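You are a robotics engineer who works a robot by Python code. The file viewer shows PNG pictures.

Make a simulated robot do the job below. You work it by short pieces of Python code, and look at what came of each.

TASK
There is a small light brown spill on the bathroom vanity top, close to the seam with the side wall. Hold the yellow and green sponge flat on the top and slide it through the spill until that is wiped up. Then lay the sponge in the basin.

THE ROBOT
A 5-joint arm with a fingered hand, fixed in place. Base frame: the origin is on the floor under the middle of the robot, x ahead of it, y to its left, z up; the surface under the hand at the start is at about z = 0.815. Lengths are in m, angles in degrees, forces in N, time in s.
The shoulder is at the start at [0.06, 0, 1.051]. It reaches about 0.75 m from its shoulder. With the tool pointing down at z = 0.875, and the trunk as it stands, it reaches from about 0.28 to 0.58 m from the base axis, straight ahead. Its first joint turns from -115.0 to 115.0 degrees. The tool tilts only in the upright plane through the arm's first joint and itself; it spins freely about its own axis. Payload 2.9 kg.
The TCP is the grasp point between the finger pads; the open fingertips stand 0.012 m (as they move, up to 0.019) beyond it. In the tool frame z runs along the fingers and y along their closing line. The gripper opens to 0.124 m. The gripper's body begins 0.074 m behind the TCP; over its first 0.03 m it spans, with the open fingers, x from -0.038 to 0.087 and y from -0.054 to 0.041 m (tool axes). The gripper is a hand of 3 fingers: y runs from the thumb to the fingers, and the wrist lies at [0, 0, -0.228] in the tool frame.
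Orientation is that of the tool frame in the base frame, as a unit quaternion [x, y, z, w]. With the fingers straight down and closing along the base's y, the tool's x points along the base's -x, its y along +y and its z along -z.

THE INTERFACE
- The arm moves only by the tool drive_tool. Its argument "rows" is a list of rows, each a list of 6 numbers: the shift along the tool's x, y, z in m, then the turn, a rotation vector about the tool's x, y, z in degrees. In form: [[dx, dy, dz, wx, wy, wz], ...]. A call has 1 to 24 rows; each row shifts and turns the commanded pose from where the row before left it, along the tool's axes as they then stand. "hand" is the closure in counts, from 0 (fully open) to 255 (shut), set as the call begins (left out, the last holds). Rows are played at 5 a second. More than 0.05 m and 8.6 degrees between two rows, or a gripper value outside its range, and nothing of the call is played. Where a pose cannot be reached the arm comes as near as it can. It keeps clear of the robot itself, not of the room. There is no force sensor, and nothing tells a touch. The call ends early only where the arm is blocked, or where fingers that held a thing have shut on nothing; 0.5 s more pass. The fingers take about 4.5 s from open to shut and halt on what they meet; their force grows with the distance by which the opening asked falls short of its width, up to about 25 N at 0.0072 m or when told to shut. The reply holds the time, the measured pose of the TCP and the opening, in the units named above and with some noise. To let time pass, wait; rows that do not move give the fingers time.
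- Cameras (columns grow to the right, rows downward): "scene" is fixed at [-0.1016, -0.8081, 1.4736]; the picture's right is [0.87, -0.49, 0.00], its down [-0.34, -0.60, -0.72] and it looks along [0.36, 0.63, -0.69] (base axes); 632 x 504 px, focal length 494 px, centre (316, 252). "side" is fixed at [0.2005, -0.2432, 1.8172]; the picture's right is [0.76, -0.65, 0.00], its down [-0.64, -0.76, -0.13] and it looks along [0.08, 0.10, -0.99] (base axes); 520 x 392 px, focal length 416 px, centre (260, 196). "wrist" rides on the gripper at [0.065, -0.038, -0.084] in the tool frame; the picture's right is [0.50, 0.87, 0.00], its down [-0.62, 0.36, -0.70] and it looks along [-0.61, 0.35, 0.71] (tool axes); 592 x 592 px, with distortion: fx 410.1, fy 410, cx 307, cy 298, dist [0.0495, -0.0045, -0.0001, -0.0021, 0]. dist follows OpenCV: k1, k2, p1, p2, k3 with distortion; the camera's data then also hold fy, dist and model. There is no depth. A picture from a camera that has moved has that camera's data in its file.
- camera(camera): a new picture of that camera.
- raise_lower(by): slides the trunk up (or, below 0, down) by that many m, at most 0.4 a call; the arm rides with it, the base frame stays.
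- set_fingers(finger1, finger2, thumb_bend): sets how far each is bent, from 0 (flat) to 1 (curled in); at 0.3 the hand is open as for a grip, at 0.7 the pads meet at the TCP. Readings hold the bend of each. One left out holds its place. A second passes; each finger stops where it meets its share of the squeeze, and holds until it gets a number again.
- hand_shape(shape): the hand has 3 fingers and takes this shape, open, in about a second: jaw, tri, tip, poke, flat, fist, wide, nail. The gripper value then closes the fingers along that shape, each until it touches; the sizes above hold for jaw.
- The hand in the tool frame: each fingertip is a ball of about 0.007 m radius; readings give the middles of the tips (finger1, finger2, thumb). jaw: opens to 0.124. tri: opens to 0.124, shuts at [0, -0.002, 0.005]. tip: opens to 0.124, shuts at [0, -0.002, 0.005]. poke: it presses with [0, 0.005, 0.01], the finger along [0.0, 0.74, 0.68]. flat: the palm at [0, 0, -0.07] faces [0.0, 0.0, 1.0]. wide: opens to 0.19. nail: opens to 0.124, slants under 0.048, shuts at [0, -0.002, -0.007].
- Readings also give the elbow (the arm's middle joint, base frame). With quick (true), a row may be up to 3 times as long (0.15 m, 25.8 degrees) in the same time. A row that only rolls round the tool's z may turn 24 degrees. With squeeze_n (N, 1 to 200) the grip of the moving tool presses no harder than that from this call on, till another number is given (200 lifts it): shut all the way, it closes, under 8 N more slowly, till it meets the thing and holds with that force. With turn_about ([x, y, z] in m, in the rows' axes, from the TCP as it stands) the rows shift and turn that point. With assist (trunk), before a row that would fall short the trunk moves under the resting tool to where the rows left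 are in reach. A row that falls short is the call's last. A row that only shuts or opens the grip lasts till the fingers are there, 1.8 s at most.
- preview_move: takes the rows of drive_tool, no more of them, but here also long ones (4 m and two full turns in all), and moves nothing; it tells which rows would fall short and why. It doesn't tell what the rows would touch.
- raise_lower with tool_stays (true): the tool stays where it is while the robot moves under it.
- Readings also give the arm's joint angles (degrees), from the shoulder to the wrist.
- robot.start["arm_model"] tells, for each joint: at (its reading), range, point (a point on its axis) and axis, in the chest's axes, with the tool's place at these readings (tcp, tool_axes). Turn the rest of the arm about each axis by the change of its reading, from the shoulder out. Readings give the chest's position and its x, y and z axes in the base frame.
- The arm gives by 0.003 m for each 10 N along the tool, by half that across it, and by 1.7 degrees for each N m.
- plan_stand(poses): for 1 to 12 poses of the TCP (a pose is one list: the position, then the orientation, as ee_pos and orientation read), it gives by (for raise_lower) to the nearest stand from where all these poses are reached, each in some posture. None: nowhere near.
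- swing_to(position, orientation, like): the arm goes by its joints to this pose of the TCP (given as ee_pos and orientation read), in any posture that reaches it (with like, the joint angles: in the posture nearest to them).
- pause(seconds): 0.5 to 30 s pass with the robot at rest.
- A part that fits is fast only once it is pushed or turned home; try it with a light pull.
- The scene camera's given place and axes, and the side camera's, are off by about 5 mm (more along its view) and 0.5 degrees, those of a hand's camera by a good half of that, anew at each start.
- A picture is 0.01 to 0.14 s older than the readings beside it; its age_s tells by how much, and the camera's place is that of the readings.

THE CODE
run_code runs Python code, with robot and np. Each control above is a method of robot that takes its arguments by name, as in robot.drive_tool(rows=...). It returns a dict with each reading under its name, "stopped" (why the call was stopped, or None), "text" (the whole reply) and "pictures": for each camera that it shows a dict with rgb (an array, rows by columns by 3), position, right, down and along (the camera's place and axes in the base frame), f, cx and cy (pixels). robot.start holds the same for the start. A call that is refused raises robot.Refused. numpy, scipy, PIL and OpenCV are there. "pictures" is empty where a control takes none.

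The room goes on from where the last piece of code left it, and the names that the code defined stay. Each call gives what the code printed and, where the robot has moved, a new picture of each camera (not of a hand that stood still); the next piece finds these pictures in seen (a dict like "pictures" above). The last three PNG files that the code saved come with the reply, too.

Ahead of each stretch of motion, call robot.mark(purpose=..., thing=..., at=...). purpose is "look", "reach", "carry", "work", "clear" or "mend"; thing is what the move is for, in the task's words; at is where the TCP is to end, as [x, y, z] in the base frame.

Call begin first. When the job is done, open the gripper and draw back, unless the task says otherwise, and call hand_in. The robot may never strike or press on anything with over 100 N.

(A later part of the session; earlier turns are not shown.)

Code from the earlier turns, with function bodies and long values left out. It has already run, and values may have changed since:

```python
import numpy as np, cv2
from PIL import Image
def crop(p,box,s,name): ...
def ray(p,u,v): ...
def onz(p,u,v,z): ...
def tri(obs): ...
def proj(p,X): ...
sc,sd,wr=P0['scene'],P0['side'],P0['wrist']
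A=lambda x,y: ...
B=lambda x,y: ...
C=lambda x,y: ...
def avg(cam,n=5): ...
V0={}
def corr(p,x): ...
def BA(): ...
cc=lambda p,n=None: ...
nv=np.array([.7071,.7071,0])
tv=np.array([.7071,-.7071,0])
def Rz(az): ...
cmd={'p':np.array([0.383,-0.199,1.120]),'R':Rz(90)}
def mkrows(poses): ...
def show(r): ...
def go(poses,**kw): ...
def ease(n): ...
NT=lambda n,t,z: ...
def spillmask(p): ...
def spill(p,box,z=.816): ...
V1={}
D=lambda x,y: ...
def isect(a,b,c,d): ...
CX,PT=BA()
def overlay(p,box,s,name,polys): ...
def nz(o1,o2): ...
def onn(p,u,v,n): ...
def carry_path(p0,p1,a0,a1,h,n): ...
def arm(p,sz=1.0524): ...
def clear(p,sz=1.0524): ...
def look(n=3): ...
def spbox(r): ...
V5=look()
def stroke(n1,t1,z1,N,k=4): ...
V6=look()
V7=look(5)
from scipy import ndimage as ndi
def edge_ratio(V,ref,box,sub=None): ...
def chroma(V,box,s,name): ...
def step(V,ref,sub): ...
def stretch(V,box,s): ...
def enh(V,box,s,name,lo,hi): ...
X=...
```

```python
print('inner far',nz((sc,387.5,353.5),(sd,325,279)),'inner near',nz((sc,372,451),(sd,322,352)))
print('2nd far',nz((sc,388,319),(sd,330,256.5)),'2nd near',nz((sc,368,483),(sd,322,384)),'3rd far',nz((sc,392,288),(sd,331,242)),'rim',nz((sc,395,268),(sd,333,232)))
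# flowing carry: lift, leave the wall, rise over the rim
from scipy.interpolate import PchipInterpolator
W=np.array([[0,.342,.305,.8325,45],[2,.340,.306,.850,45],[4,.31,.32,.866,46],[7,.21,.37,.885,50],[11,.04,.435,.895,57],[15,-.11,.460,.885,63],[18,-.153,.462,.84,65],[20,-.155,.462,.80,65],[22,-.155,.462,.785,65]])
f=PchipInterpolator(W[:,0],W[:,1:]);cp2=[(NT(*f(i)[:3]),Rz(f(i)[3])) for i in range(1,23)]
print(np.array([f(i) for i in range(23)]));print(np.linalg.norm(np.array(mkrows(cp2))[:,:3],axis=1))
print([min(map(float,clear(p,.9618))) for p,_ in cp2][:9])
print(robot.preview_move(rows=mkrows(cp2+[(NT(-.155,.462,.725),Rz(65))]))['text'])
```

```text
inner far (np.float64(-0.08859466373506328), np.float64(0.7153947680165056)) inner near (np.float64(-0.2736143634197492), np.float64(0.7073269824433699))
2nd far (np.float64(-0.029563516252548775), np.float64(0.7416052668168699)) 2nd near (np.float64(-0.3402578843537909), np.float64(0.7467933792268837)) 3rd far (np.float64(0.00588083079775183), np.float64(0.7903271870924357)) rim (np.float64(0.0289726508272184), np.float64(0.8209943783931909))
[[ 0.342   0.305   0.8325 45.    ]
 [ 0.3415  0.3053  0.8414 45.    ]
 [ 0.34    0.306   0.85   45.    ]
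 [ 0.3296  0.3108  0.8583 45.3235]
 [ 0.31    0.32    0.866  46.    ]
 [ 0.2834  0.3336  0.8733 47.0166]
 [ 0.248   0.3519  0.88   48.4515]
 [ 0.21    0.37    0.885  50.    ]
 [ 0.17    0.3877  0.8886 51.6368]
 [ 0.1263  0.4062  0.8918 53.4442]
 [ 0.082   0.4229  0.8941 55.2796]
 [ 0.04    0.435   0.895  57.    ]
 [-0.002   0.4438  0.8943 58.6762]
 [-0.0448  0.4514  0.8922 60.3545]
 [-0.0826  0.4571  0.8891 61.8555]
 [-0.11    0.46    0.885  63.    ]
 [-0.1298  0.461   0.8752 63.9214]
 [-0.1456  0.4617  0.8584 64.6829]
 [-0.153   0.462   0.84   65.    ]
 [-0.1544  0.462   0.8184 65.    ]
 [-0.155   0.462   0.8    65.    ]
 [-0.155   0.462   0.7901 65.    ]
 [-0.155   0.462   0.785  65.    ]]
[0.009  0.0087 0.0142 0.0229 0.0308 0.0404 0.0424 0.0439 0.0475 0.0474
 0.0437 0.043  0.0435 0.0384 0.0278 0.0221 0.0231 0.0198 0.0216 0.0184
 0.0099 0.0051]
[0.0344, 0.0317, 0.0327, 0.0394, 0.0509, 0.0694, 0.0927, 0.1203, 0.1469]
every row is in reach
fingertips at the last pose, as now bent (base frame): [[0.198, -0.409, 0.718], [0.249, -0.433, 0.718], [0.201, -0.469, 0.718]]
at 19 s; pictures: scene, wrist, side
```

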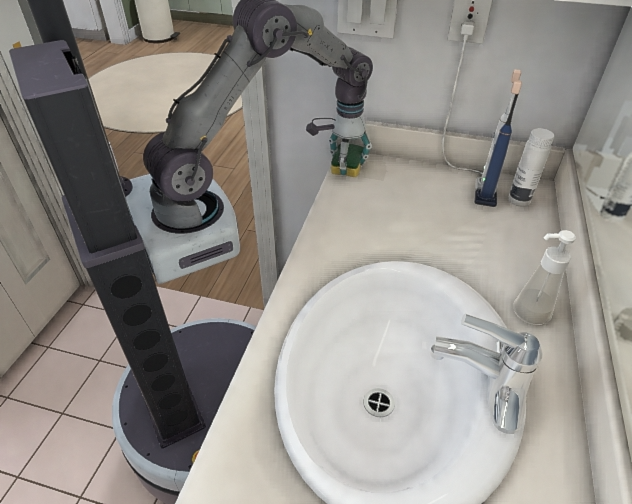

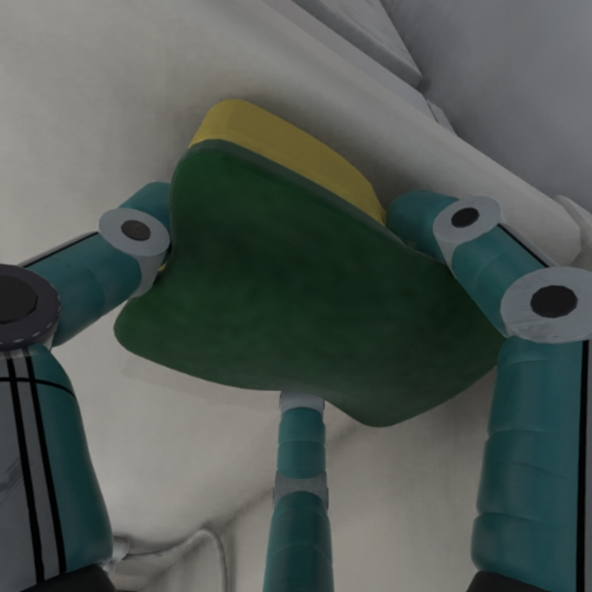

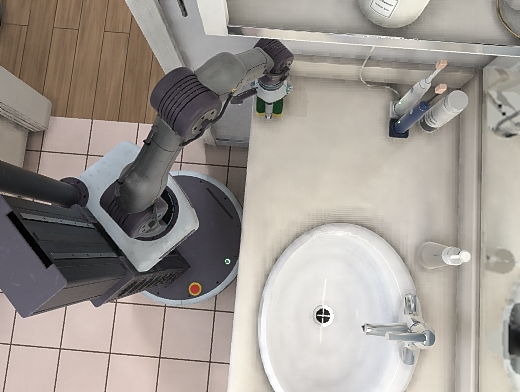

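```python
W=np.array([[0,.342,.305,.8325,45],[2,.340,.306,.850,45],[4,.31,.32,.866,45.5],[7,.21,.37,.882,48],[11,.04,.43,.888,51.5],[15,-.115,.460,.875,54],[18,-.168,.469,.83,55],[20,-.175,.470,.785,55],[22,-.175,.470,.758,55],[23,-.175,.470,.755,55]])
f=PchipInterpolator(W[:,0],W[:,1:]);cp2=[(NT(*f(i)[:3]),Rz(f(i)[3])) for i in range(1,24)]
print(np.linalg.norm(np.array(mkrows(cp2))[:,:3],axis=1).max())
robot.mark(purpose='carry',thing='yellow and green sponge',at=list(map(float,NT(-.175,.470,.728))))
r8=go(cp2)
V8=look(5)
overlay(V8['scene'],(300,240,500,440),5,'a.png',spbox(r8));crop(V8['scene'],(325,110,455,210),8,'b.png');crop(V8['side'],(245,50,345,135),10,'c.png')
```

```text
0.04680078947832852
{'stopped': None, 'time_s': 24.6, 'ee_pos': [0.2081, -0.4557, 0.7543], 'orientation': [0.3, 0.954, 0.001, -0.002], 'width': 0.0522, 'bend': [0.53, 0.53, 0.51], 'fingertips': [[0.0271, 0.0164, 0.0058], [-0.0282, 0.0155, 0.006], [0.0005, -0.0374, 0.0067]], 'joint angles': [72.0, 60.2, 0.0, 63.0, 0.0, 56.9, -126.9], 'chest position': [0.0002, 0.0, 0.9608]}
cmd [ 0.2086 -0.4561  0.755 ]
at 25 s; pictures: scene, wrist, side, a.png, b.png, c.png
```

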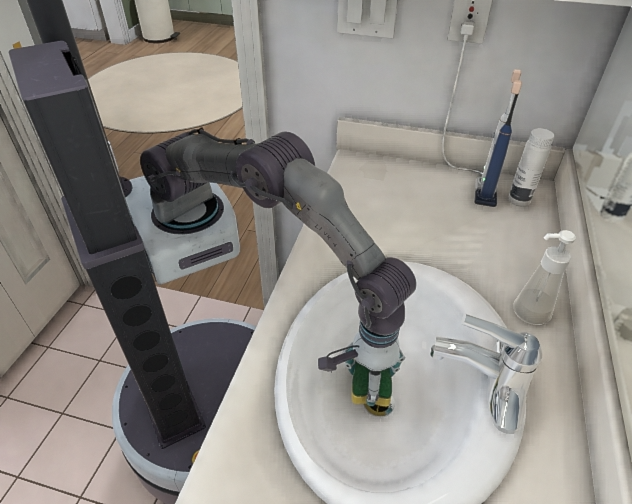

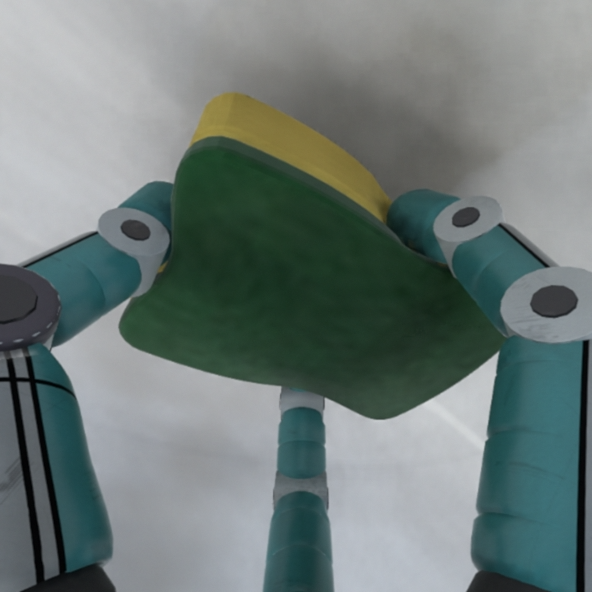

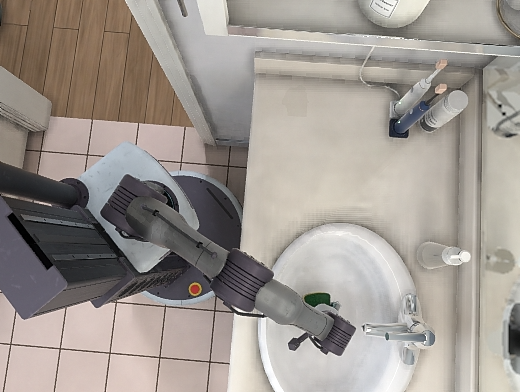

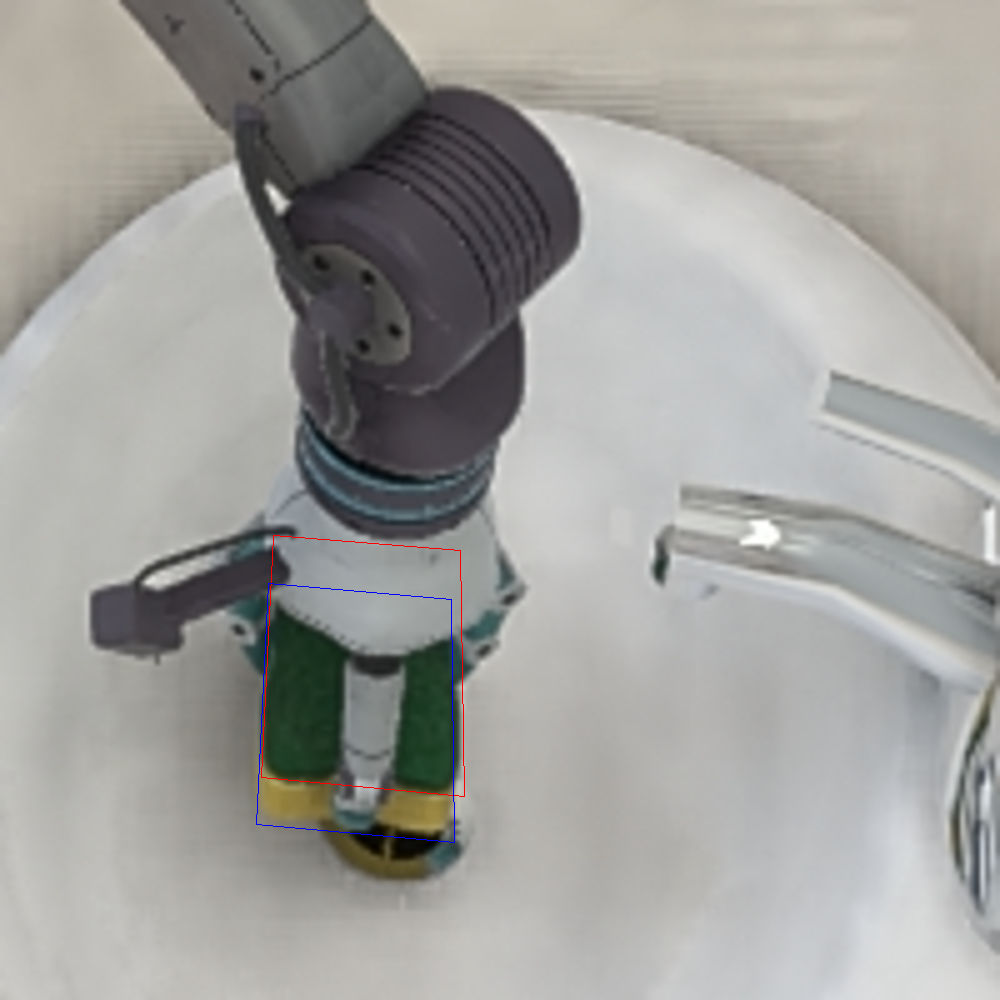

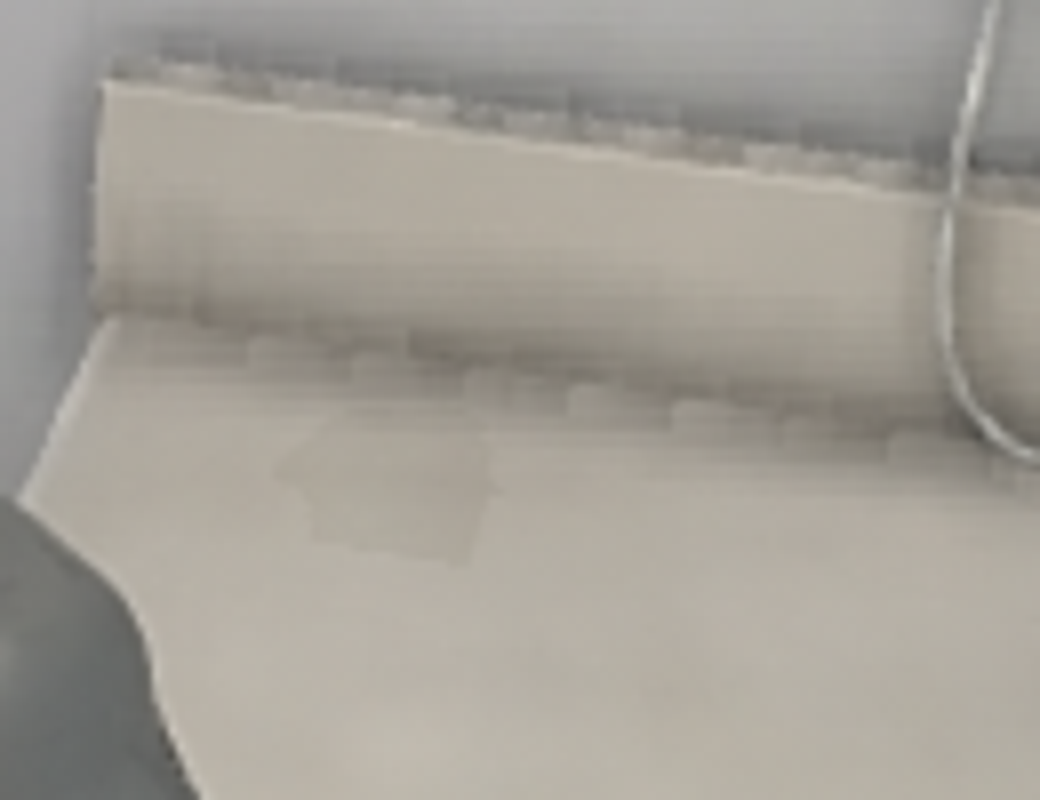

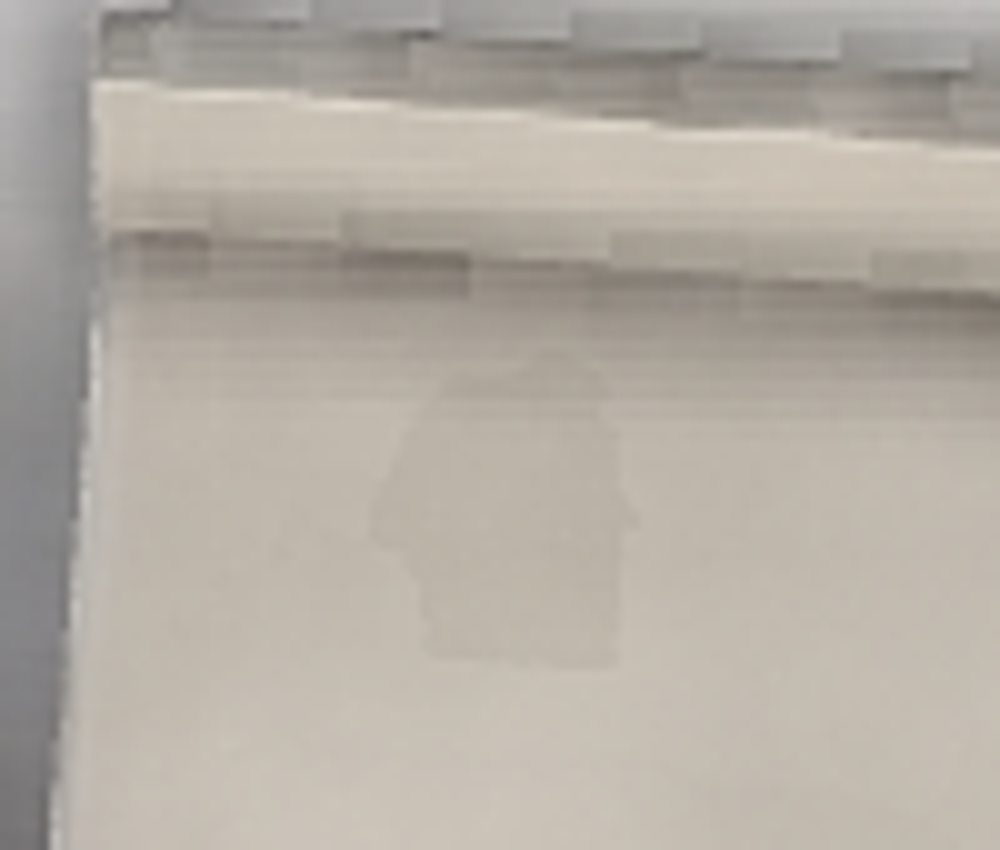

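```python
print(step(V8['scene'],V0['scene'],(367,173,379,184)),step(V8['side'],V1['side'],(291,112,302,121)))
g=NT(-.175,.470,.727)
r9=go([(cmd['p']+(g-cmd['p'])*s,Rz(55)) for s in ease(5)])
V9=look(3)
overlay(V9['scene'],(320,330,440,440),8,'a.png',spbox(r9))
d=np.abs(V9['wrist']['rgb']-V8['wrist']['rgb']);Image.fromarray(np.clip(d*4,0,255).astype(np.uint8)).save('b.png')
```

```text
[0.9594 0.9589 0.9473] [0.9486 0.9453 0.9386]
{'stopped': None, 'time_s': 26.1, 'ee_pos': [0.2088, -0.4564, 0.7264], 'orientation': [0.3, 0.954, 0.001, -0.002], 'width': 0.0522, 'bend': [0.53, 0.53, 0.51], 'fingertips': [[0.0271, 0.0164, 0.0058], [-0.0282, 0.0155, 0.006], [0.0005, -0.0374, 0.0067]], 'joint angles': [71.9, 63.5, 0.0, 63.0, 0.0, 53.6, -126.9], 'chest position': [0.0002, 0.0, 0.9608]}
cmd [ 0.2086 -0.4561  0.727 ]
at 26 s; pictures: scene, wrist, side, a.png, b.png
```

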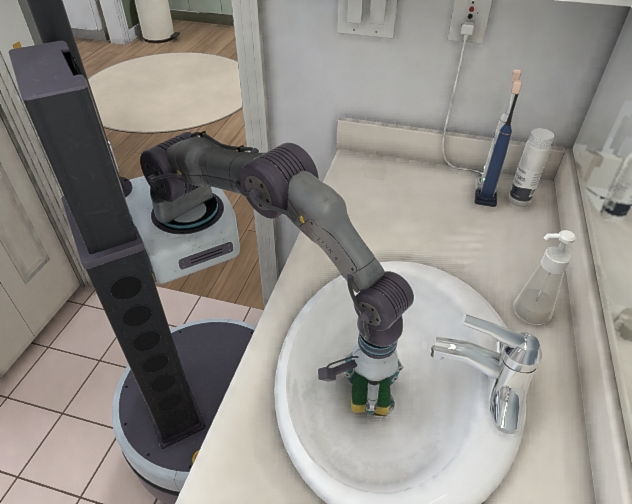

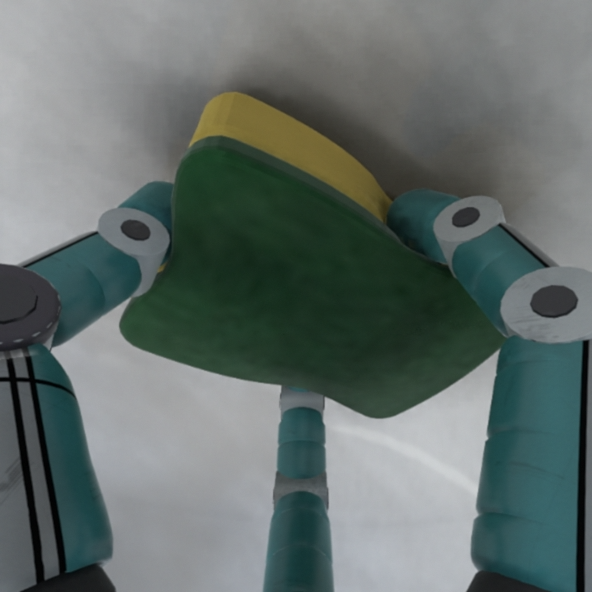

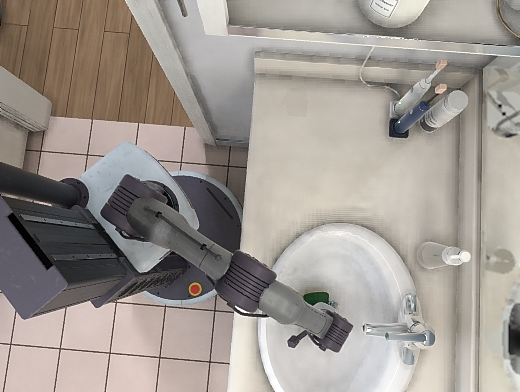

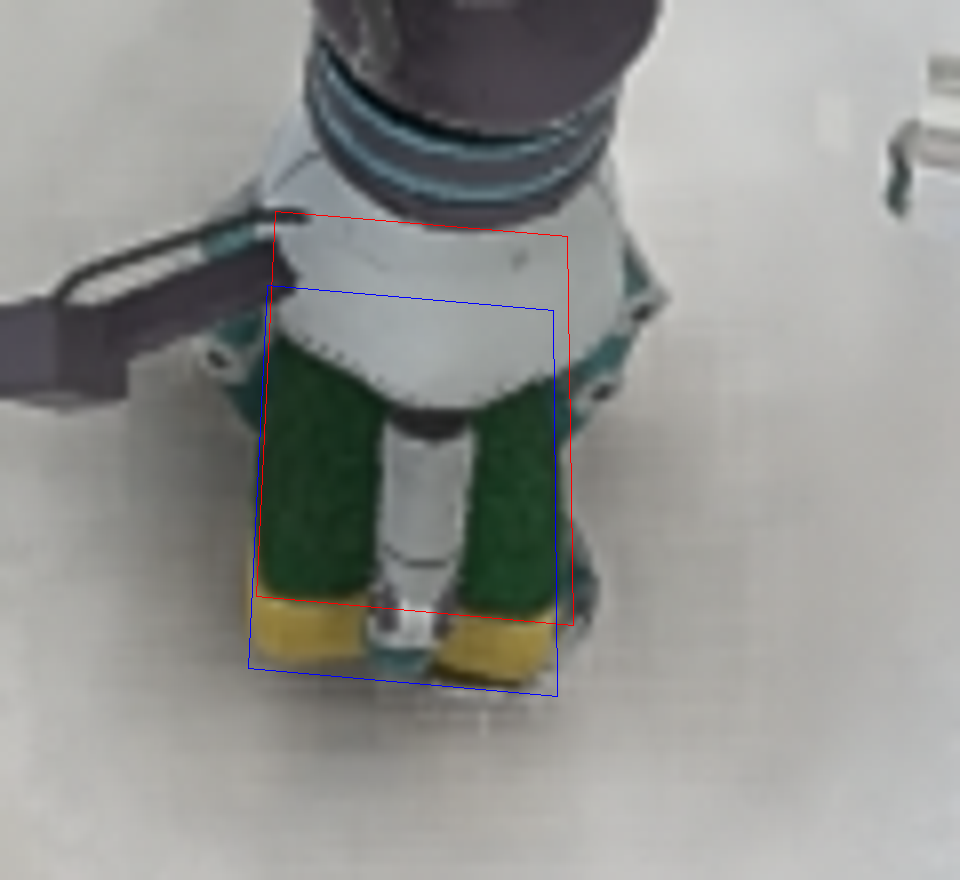

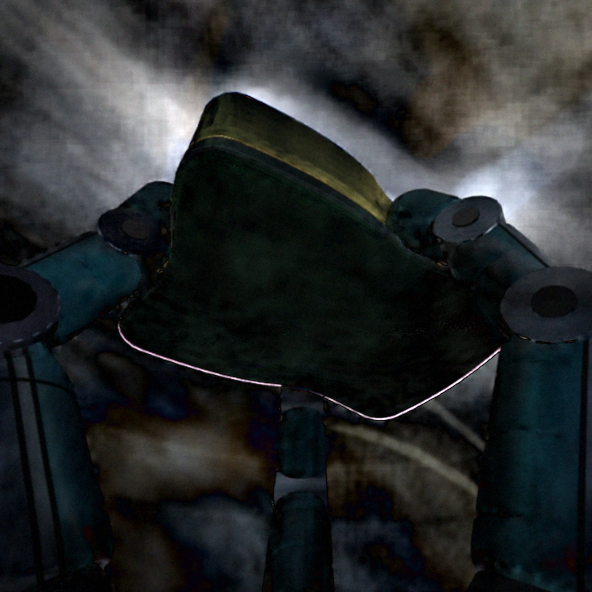

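```python
end=NT(-.11,.42,.96)
robot.mark(purpose='clear',thing='yellow and green sponge',at=list(map(float,end)))
r10=go([(g,Rz(55))],hand=50)
```

```text
{'stopped': None, 'time_s': 27.3, 'ee_pos': [0.2088, -0.4562, 0.7262], 'orientation': [0.3, 0.954, 0.001, -0.002], 'width': 0.1006, 'bend': [0.38, 0.38, 0.38], 'fingertips': [[0.0484, 0.0279, 0.0054], [-0.0485, 0.0285, 0.0055], [0.0001, -0.0575, 0.0053]], 'joint angles': [71.9, 63.5, 0.0, 63.1, 0.0, 53.5, -126.9], 'chest position': [0.0002, 0.0, 0.9608]}
cmd [ 0.2086 -0.4561  0.727 ]
at 27 s; pictures: scene, wrist, side
```

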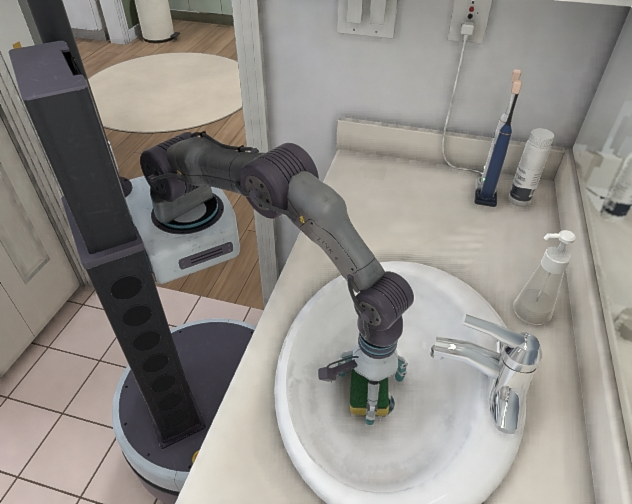

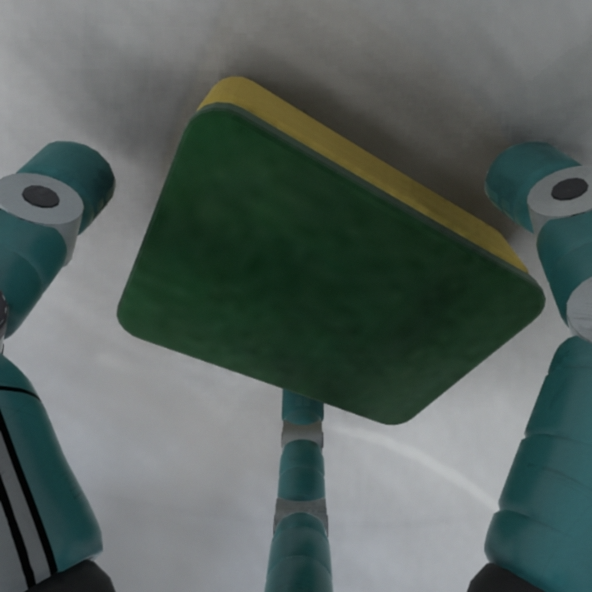

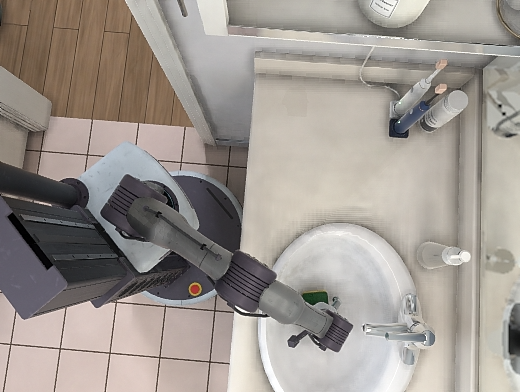

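```python
W=np.array([[0,-.175,.470,.727],[1,-.175,.470,.738],[3,-.172,.467,.782],[6,-.14,.435,.875],[9,-.113,.412,.943],[10,-.11,.41,.95]])
f=PchipInterpolator(W[:,0],W[:,1:]);up=[(NT(*f(i)),Rz(55)) for i in range(1,11)]
txt=robot.preview_move(rows=mkrows(up))['text'];print(txt);assert txt.startswith('every')
robot.mark(purpose='clear',thing='yellow and green sponge',at=list(map(float,up[-1][0])))
r11=go(up,hand=0)
V11=look(5)
print(step(V11['side'],V1['side'],(291,112,302,121)))
crop(V11['side'],(240,40,520,200),4,'a.png')
Image.fromarray(np.clip(np.abs(V11['scene']['rgb']-V0['scene']['rgb'])*4,0,255).astype(np.uint8)).save('b.png')
```

```text
every row is in reach
fingertips at the last pose, as now bent (base frame): [[0.188, -0.316, 0.944], [0.268, -0.372, 0.944], [0.179, -0.414, 0.944]]
{'stopped': None, 'time_s': 29.8, 'ee_pos': [0.2121, -0.3672, 0.9501], 'orientation': [0.3, 0.954, 0.001, -0.002], 'width': 0.1231, 'bend': [0.3, 0.3, 0.31], 'fingertips': [[0.0592, 0.0335, 0.0048], [-0.0591, 0.0344, 0.0051], [0.0003, -0.0693, 0.0046]], 'joint angles': [67.4, 28.6, 0.0, 76.2, 0.0, 75.3, -122.4], 'chest position': [-0.0004, -0.0003, 0.9612]}
cmd [ 0.2121 -0.3677  0.95  ]
[0.9717 0.9641 0.9641]
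at 30 s; pictures: scene, wrist, side, a.png, b.png
```

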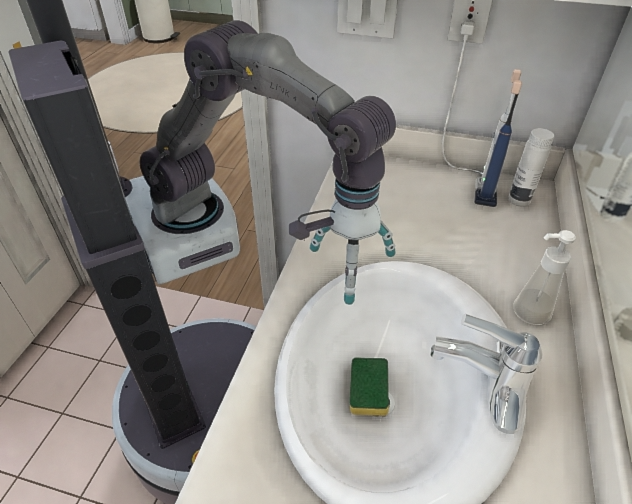

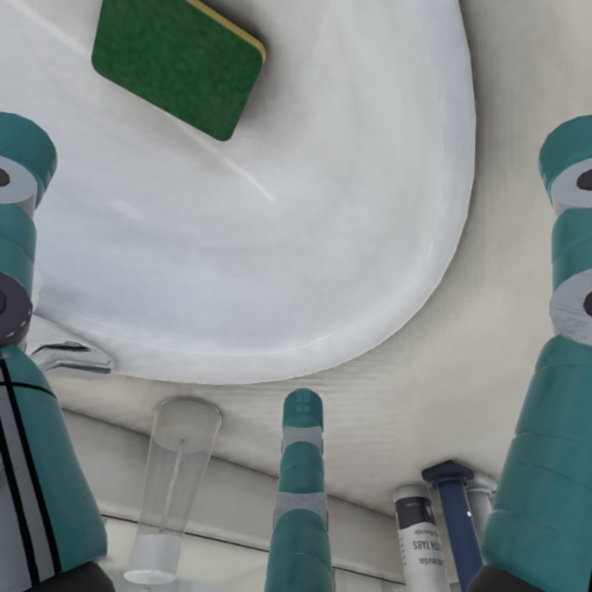

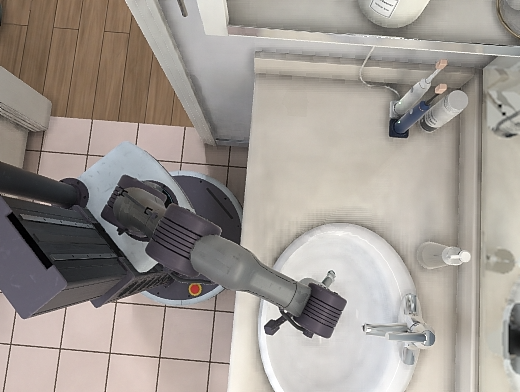

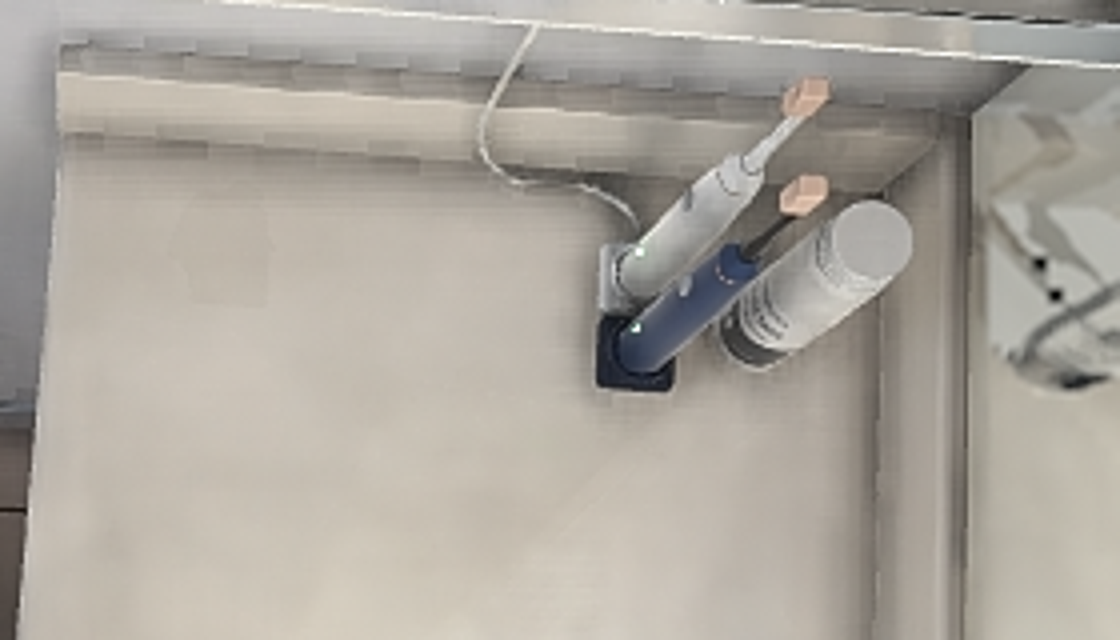

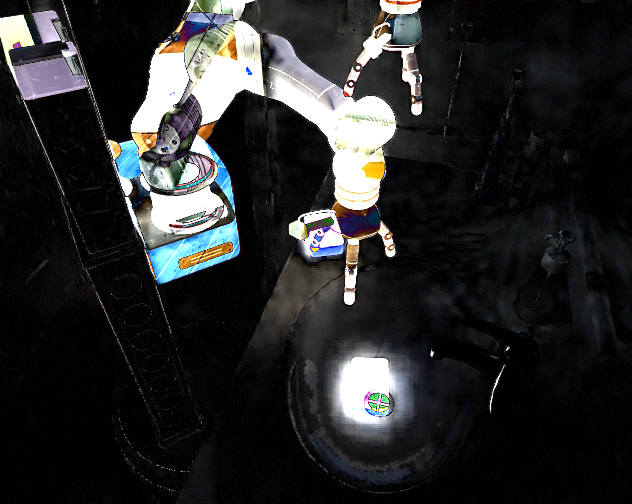

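Request:
hand_in()

```text
Handed in.
```

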